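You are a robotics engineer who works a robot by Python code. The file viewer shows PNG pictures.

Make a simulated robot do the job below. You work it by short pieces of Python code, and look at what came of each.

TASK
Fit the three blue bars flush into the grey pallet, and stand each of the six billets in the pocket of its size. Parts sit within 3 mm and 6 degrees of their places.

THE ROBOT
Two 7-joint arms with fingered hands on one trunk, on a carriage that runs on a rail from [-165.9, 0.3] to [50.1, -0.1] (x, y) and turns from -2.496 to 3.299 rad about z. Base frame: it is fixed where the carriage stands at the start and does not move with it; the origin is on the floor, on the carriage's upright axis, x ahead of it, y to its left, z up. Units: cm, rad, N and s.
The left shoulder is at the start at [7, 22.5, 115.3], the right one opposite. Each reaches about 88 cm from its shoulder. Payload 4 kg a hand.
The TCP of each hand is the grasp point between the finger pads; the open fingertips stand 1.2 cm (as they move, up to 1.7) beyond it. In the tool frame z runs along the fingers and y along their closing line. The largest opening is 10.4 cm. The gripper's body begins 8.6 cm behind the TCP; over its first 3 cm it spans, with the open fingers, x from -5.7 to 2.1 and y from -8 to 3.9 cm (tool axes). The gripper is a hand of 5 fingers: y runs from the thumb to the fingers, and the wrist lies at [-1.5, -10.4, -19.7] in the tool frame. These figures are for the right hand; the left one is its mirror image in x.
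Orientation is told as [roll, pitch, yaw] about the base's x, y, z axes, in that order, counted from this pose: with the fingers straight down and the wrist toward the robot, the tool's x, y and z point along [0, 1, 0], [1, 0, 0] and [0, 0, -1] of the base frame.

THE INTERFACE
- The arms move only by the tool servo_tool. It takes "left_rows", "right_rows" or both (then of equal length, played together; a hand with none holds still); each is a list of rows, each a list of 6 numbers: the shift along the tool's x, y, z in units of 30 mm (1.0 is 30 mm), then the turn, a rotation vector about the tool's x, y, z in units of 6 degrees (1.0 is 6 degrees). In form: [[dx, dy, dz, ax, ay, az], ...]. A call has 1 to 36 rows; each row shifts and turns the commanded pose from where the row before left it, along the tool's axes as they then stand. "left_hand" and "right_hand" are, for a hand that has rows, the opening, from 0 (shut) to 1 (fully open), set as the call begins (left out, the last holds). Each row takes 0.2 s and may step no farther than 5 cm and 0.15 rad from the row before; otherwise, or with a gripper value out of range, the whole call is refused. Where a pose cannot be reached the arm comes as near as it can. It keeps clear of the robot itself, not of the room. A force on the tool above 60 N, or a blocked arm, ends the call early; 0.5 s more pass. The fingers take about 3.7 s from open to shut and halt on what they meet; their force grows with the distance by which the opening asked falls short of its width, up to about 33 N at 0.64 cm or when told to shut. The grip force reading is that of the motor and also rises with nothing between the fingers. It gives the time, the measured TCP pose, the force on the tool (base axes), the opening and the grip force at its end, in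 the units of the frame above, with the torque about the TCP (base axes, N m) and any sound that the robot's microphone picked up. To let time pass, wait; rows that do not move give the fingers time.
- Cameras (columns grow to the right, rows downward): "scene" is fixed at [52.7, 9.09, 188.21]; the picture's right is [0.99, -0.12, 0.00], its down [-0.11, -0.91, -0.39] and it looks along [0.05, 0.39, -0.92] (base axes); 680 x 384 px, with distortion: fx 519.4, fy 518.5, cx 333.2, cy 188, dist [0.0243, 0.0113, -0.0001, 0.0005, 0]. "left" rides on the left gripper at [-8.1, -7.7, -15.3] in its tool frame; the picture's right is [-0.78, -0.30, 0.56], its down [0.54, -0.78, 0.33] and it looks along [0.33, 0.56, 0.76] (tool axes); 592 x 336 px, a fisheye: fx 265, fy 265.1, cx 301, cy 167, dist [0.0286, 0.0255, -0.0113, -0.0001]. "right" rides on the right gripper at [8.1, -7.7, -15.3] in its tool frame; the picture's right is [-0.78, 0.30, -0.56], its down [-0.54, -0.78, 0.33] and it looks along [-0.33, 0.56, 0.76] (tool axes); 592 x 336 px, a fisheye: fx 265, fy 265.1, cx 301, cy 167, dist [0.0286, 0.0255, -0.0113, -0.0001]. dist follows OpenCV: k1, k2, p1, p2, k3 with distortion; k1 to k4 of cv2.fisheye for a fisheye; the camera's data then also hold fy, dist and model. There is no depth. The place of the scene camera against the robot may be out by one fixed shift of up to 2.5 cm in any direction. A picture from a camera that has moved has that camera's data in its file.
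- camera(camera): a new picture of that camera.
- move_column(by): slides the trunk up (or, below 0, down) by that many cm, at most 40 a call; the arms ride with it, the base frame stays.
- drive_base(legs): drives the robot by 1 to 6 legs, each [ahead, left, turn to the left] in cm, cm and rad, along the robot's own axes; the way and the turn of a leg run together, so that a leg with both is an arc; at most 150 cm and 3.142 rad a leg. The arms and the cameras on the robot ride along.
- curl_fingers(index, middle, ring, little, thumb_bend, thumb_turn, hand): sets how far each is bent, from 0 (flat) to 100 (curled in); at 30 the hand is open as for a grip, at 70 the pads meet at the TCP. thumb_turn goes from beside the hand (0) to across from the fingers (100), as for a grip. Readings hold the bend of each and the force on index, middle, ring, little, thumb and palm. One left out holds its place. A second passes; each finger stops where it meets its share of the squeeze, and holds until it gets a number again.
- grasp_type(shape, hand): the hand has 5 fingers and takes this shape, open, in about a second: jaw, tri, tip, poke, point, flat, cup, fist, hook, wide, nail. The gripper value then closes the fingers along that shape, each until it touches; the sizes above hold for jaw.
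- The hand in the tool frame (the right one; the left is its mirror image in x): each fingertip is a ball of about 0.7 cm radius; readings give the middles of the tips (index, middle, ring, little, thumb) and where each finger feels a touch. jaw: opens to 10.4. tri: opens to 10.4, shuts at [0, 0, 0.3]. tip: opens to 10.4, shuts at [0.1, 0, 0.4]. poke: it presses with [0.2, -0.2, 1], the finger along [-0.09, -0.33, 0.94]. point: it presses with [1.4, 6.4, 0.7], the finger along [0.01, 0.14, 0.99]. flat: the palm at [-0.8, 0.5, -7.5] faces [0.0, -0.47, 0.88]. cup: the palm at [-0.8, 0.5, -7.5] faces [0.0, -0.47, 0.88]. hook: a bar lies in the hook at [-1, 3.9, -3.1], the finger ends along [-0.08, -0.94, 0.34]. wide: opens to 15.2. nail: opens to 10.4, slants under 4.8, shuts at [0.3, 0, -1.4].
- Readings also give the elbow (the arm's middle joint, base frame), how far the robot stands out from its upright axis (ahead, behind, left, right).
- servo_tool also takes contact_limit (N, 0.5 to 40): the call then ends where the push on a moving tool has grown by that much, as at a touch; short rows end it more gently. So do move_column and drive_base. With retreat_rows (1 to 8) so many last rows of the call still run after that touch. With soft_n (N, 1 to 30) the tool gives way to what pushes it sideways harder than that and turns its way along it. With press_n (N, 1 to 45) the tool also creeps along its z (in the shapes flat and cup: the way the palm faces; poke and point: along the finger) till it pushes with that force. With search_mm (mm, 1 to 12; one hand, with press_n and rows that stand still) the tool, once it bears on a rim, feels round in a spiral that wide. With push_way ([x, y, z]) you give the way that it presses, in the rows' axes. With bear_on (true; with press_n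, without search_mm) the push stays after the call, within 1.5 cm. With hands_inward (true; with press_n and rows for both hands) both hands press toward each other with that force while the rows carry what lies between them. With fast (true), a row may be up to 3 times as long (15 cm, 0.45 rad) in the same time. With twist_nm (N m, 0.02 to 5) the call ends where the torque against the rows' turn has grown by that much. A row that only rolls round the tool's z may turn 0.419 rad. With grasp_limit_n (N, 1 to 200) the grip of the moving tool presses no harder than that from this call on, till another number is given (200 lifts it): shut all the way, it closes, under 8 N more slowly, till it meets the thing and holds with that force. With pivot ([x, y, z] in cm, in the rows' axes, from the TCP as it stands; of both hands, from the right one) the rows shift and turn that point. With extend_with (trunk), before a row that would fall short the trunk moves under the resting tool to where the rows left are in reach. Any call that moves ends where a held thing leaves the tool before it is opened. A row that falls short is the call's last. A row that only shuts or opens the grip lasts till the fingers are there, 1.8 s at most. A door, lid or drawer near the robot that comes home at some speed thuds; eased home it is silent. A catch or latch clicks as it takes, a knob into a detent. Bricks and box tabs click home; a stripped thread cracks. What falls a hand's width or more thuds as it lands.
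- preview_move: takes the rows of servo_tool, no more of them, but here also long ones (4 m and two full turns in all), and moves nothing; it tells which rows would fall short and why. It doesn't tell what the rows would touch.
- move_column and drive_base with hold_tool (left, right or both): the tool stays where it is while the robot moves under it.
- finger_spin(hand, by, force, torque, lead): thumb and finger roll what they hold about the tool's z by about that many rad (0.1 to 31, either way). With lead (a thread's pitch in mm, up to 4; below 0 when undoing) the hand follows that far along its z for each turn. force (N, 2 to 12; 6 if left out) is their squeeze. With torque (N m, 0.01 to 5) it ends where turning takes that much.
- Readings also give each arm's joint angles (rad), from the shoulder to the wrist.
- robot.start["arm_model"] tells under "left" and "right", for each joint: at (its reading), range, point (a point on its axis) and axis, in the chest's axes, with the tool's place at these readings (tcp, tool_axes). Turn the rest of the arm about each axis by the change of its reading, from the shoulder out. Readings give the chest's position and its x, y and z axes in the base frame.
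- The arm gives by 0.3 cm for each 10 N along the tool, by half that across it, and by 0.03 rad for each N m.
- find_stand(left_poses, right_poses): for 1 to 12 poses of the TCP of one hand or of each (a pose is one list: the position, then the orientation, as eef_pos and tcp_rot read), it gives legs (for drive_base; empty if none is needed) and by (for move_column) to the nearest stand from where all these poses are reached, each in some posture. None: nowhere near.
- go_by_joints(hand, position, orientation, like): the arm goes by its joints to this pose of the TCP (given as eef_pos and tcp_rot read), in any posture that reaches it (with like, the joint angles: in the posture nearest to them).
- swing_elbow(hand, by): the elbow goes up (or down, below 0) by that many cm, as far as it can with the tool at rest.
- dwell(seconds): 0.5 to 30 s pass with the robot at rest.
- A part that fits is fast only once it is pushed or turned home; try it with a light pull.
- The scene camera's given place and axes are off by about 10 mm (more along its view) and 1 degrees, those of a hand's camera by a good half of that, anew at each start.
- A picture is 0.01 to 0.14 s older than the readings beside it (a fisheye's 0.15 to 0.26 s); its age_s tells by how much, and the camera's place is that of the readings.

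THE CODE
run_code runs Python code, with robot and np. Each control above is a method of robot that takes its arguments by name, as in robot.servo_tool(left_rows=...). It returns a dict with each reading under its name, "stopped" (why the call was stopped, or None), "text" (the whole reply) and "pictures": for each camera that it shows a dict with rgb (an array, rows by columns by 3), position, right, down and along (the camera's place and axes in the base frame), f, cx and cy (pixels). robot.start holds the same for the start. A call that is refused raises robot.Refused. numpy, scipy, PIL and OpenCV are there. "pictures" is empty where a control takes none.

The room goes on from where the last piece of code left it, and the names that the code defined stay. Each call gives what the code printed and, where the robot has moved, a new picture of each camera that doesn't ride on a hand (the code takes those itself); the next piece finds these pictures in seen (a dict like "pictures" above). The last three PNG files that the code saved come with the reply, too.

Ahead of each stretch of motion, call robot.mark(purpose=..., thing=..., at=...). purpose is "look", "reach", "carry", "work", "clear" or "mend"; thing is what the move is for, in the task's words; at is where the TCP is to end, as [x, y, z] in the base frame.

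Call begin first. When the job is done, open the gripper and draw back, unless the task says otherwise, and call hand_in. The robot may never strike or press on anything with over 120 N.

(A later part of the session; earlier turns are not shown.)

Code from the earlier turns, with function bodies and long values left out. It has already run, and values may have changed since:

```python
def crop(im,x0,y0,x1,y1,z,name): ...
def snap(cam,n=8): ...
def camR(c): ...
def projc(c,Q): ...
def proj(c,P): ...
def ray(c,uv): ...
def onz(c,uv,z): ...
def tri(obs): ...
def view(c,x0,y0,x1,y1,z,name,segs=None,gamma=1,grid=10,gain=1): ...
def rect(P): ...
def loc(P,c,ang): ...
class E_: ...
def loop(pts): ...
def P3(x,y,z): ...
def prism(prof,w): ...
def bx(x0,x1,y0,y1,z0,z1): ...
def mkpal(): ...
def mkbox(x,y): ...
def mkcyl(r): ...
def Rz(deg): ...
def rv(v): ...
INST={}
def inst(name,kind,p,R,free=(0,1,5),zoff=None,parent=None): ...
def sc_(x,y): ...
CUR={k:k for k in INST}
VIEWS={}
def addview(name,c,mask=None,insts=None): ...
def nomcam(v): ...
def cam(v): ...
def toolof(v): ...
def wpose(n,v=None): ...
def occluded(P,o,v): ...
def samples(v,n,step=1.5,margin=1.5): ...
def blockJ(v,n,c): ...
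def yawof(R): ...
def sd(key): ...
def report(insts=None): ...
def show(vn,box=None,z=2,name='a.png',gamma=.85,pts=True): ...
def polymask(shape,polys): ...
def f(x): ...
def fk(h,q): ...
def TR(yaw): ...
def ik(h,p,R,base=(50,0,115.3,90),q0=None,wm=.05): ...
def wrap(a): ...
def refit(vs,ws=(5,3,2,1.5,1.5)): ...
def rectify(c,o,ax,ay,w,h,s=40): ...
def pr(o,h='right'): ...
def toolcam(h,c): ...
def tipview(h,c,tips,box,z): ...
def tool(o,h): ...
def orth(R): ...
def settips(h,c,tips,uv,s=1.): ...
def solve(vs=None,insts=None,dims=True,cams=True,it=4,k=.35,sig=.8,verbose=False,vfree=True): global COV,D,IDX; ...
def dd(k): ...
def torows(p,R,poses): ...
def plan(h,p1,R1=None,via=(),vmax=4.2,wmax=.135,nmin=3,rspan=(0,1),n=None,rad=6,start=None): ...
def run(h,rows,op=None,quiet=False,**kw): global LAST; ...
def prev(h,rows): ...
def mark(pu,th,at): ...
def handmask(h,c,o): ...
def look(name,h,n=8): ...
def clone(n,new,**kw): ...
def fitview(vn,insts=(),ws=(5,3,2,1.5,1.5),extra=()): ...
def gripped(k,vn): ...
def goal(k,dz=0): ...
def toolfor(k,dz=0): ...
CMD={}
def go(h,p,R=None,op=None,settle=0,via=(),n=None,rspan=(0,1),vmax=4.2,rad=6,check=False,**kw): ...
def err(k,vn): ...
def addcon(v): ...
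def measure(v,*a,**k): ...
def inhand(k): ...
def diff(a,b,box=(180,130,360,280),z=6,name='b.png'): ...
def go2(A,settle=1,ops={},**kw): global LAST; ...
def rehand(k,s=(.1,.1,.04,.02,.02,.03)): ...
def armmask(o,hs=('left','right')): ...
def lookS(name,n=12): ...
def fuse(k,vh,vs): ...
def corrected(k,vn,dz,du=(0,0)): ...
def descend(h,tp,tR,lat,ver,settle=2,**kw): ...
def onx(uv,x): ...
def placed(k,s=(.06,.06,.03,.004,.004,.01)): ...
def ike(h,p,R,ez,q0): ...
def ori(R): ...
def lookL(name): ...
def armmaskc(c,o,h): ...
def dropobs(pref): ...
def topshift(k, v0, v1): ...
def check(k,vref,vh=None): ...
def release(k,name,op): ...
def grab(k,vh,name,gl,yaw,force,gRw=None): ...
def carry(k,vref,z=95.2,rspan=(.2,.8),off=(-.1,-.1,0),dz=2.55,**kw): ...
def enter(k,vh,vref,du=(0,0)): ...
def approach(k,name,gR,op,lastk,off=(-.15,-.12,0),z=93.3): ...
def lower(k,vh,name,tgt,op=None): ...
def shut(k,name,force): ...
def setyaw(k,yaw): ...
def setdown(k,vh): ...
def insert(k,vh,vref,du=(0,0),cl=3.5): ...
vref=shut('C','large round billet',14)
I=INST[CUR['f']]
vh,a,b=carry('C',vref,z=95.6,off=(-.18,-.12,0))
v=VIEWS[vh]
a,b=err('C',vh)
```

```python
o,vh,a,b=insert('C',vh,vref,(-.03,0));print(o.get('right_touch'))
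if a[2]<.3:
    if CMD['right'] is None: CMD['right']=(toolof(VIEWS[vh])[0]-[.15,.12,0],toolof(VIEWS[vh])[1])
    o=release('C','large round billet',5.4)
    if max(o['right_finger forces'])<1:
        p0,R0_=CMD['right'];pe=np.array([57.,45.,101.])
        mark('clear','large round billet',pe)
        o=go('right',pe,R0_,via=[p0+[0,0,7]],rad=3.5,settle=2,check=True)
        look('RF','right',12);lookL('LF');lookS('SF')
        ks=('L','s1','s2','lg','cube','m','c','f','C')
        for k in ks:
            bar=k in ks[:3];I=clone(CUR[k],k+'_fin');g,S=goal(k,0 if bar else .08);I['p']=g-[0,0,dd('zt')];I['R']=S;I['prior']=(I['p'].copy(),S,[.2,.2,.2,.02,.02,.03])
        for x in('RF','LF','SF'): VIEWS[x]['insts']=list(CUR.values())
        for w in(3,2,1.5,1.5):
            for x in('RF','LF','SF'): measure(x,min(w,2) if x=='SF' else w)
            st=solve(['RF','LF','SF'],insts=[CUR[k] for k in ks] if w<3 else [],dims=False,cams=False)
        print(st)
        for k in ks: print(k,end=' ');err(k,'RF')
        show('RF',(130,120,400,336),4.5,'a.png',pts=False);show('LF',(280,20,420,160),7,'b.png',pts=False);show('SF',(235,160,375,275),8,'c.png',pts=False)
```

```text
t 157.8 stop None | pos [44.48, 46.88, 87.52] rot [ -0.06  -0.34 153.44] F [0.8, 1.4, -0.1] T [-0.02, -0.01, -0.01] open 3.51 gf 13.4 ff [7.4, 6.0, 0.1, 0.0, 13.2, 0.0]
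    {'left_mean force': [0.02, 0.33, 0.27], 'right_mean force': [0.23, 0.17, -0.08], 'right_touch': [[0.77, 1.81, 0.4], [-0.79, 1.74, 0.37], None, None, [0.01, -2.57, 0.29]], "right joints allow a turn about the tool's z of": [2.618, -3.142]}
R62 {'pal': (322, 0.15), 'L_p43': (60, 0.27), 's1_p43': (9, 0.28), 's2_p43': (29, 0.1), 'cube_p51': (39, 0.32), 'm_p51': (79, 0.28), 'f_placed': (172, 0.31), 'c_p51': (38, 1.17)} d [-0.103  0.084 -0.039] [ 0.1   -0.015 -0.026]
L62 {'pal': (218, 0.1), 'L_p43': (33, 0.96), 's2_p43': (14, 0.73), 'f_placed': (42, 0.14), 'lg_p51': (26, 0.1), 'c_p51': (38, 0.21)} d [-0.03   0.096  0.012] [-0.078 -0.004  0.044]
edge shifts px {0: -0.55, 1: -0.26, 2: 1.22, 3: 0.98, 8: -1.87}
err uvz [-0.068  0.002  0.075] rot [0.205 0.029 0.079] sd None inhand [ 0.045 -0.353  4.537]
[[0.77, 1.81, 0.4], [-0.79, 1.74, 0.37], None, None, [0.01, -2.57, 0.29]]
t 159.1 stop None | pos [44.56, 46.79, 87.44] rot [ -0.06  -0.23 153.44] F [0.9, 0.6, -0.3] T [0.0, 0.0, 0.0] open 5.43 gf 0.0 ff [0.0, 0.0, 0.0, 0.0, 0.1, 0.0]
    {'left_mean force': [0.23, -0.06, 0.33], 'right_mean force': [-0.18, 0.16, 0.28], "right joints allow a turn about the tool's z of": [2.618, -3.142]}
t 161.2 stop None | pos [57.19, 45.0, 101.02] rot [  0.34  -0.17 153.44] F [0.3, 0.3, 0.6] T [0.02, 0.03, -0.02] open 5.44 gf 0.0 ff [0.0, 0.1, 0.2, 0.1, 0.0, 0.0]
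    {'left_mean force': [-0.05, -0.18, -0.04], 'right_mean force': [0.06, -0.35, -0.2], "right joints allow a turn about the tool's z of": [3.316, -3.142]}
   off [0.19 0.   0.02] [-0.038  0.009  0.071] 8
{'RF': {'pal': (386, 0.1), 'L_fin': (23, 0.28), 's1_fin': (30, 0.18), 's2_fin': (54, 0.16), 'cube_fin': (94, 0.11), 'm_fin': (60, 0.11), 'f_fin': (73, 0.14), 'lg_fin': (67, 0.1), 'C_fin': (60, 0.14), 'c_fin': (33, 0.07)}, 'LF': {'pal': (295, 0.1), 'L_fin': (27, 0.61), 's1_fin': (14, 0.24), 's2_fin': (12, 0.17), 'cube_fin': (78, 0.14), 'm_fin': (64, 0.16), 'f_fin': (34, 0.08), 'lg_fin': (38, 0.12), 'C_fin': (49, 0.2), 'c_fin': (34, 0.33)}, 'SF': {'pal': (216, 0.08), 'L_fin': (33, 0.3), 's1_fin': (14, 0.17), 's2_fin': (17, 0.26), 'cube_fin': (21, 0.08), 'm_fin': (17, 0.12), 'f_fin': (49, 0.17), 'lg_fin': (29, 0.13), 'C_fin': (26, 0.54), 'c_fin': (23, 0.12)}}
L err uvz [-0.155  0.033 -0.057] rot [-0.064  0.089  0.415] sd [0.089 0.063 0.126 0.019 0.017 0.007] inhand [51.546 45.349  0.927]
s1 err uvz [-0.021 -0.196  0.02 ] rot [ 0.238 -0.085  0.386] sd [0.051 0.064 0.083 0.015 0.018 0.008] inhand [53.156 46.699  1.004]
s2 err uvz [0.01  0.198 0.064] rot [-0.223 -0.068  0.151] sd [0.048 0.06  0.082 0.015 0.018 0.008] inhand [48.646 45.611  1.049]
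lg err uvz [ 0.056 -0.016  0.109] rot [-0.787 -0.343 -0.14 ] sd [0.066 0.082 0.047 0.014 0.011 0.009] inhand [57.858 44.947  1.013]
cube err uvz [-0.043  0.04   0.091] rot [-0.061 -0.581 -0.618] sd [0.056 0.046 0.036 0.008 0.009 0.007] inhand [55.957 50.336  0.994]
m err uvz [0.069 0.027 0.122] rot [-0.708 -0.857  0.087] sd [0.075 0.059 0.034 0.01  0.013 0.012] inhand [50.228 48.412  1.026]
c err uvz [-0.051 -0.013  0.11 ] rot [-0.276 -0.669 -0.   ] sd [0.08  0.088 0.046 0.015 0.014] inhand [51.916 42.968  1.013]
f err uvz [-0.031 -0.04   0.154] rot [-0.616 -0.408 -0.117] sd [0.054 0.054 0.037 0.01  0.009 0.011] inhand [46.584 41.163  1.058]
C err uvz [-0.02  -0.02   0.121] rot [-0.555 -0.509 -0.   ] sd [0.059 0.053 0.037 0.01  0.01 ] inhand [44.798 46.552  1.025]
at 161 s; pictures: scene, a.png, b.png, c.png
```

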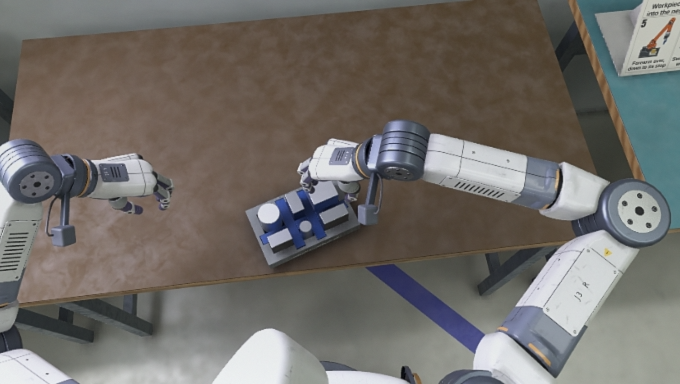

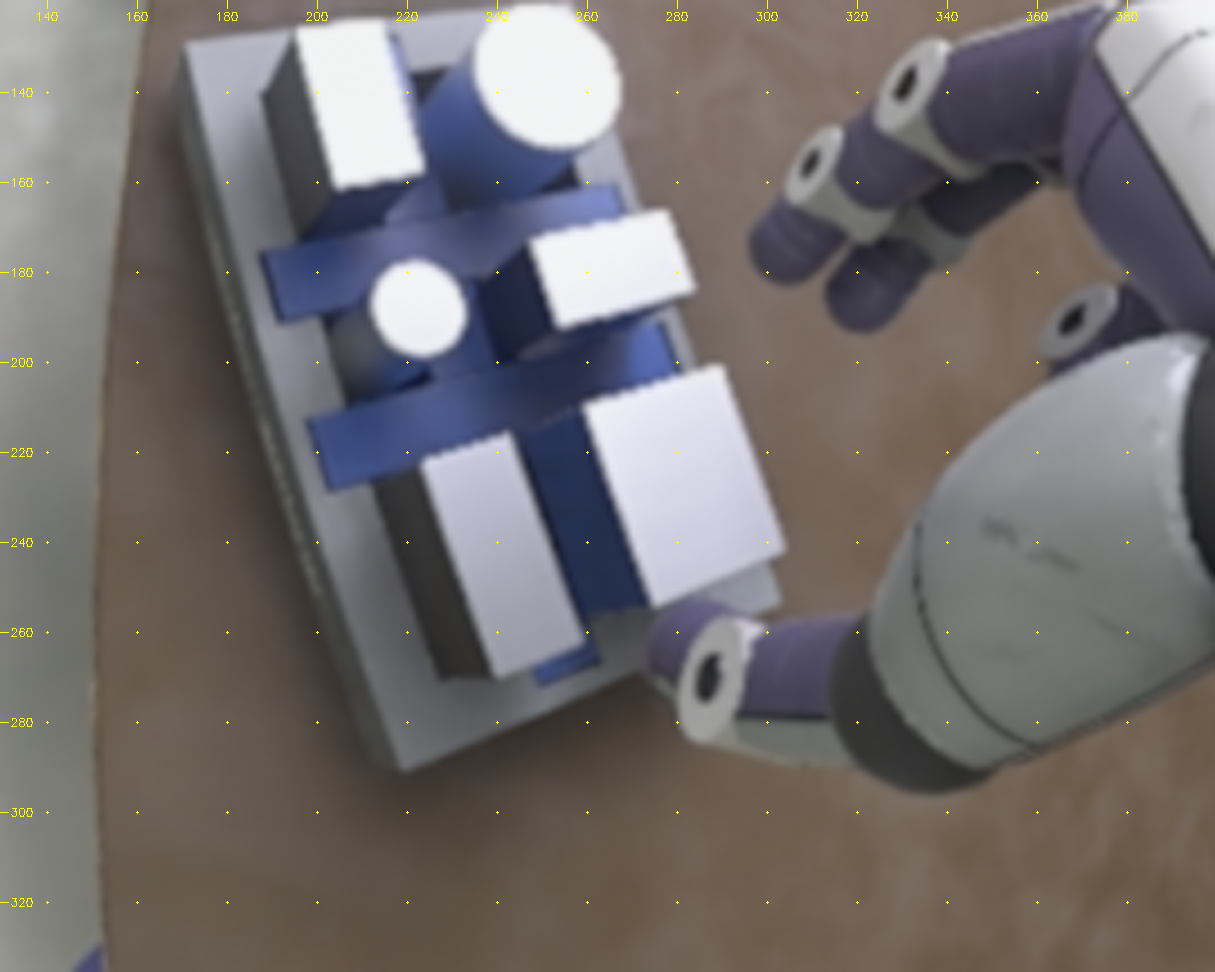

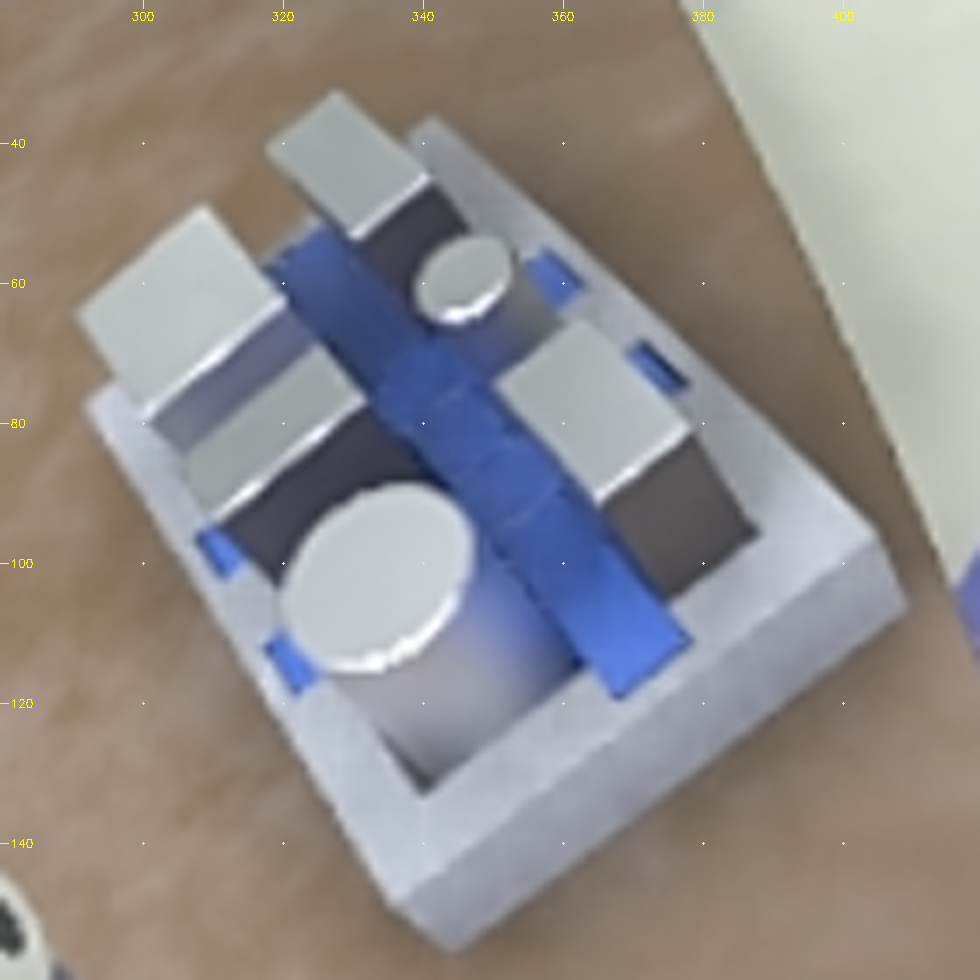

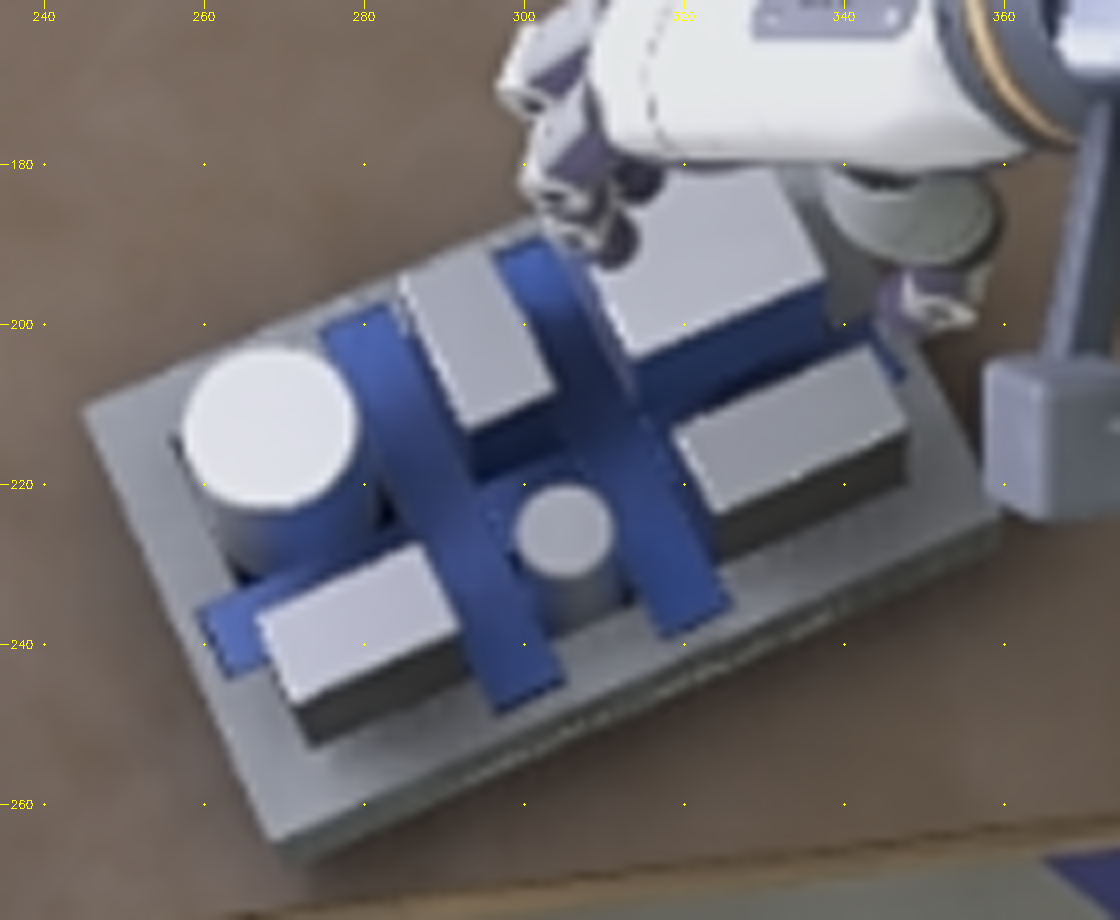

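```python
pe=np.array([66.,44.,105.]);mark('clear','pallet',pe)
o=go2(dict(right=dict(p1=pe,R1=CMD['right'][1],n=10),left=dict(p1=np.array([22.,45.,104.]),R1=CMD['left'][1],n=10)),ops=dict(left=10.4,right=10.4),settle=2)
view(snap('scene'),235,160,375,275,8,'c.png',grid=0)
```

```text
t 163.7 stop None | pos [66.22, 44.13, 104.93] rot [  0.34  -0.17 153.44] F [0.5, 0.7, -0.4] T [-0.01, 0.01, 0.0] open 9.75 gf 0.0 ff [0.1, 0.0, 0.0, 0.0, 0.1, 0.0]
    {'left_mean force': [-0.15, -0.2, 0.11], 'right_mean force': [-0.19, -0.35, -0.37], "left joints allow a turn about the tool's z of": [2.618, -3.491], "right joints allow a turn about the tool's z of": [3.316, -2.967]}
   off [ 0.22  0.13 -0.07] [-0.038  0.009  0.071] 10
t 163.7 stop None | pos [22.07, 44.94, 104.19] rot [ 0.11  0.17 15.13] F [0.0, 0.2, -1.2] T [-0.06, -0.01, -0.03] open 9.63 gf 0.0 ff [0.1, 0.1, 0.1, 0.0, 0.1, 0.1]
    {'left_mean force': [-0.15, -0.2, 0.11], 'right_mean force': [-0.19, -0.35, -0.37], "left joints allow a turn about the tool's z of": [2.618, -3.491], "right joints allow a turn about the tool's z of": [3.316, -2.967]}
   off [ 0.07 -0.06  0.19] [0.066 0.196 0.126] 10
at 164 s; pictures: scene, c.png
```

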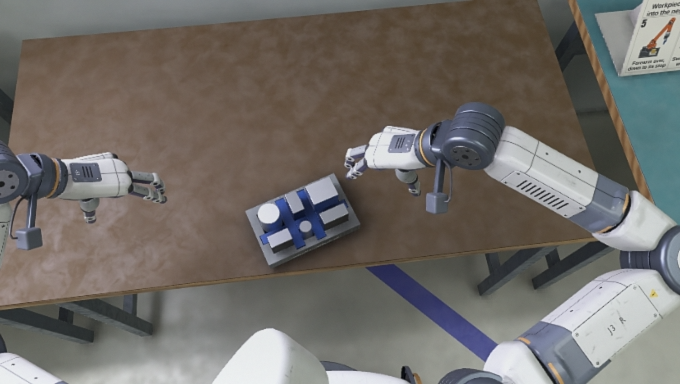

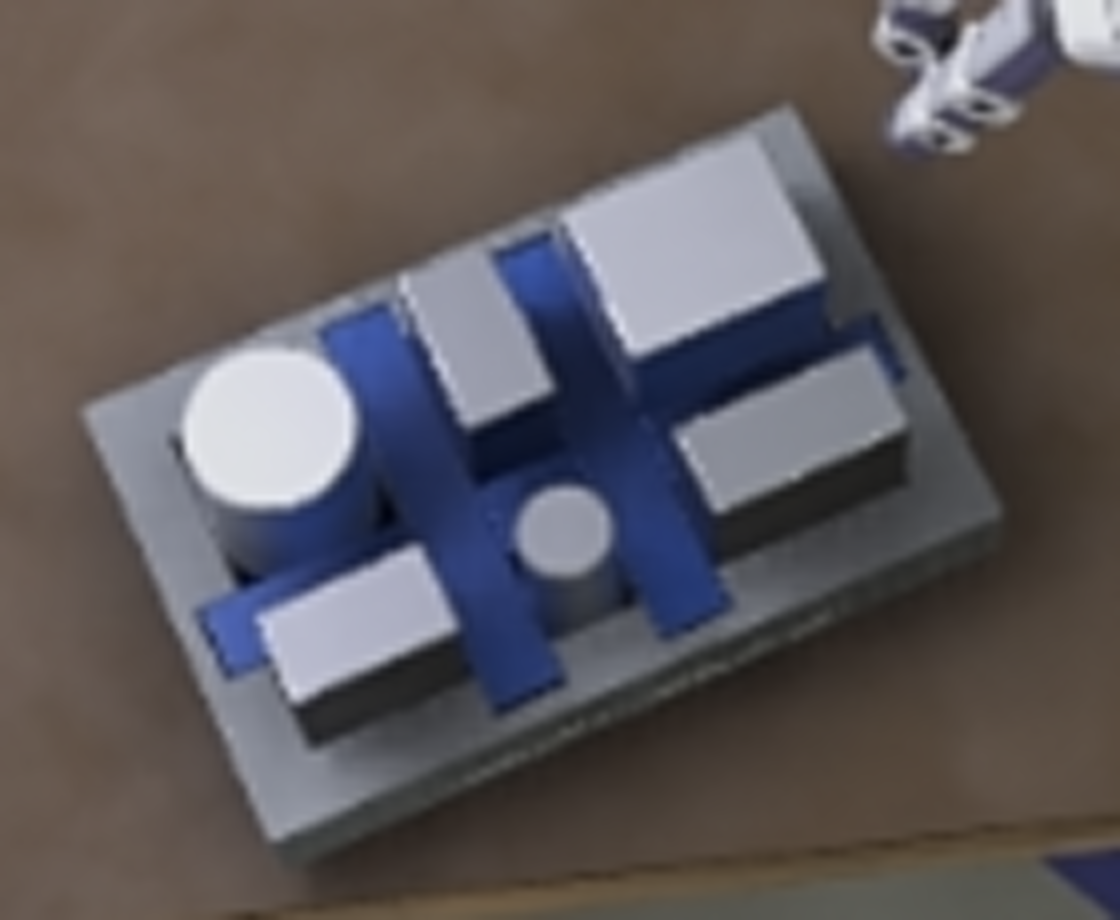

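Request:
hand_in()

```text
Handed in.
```

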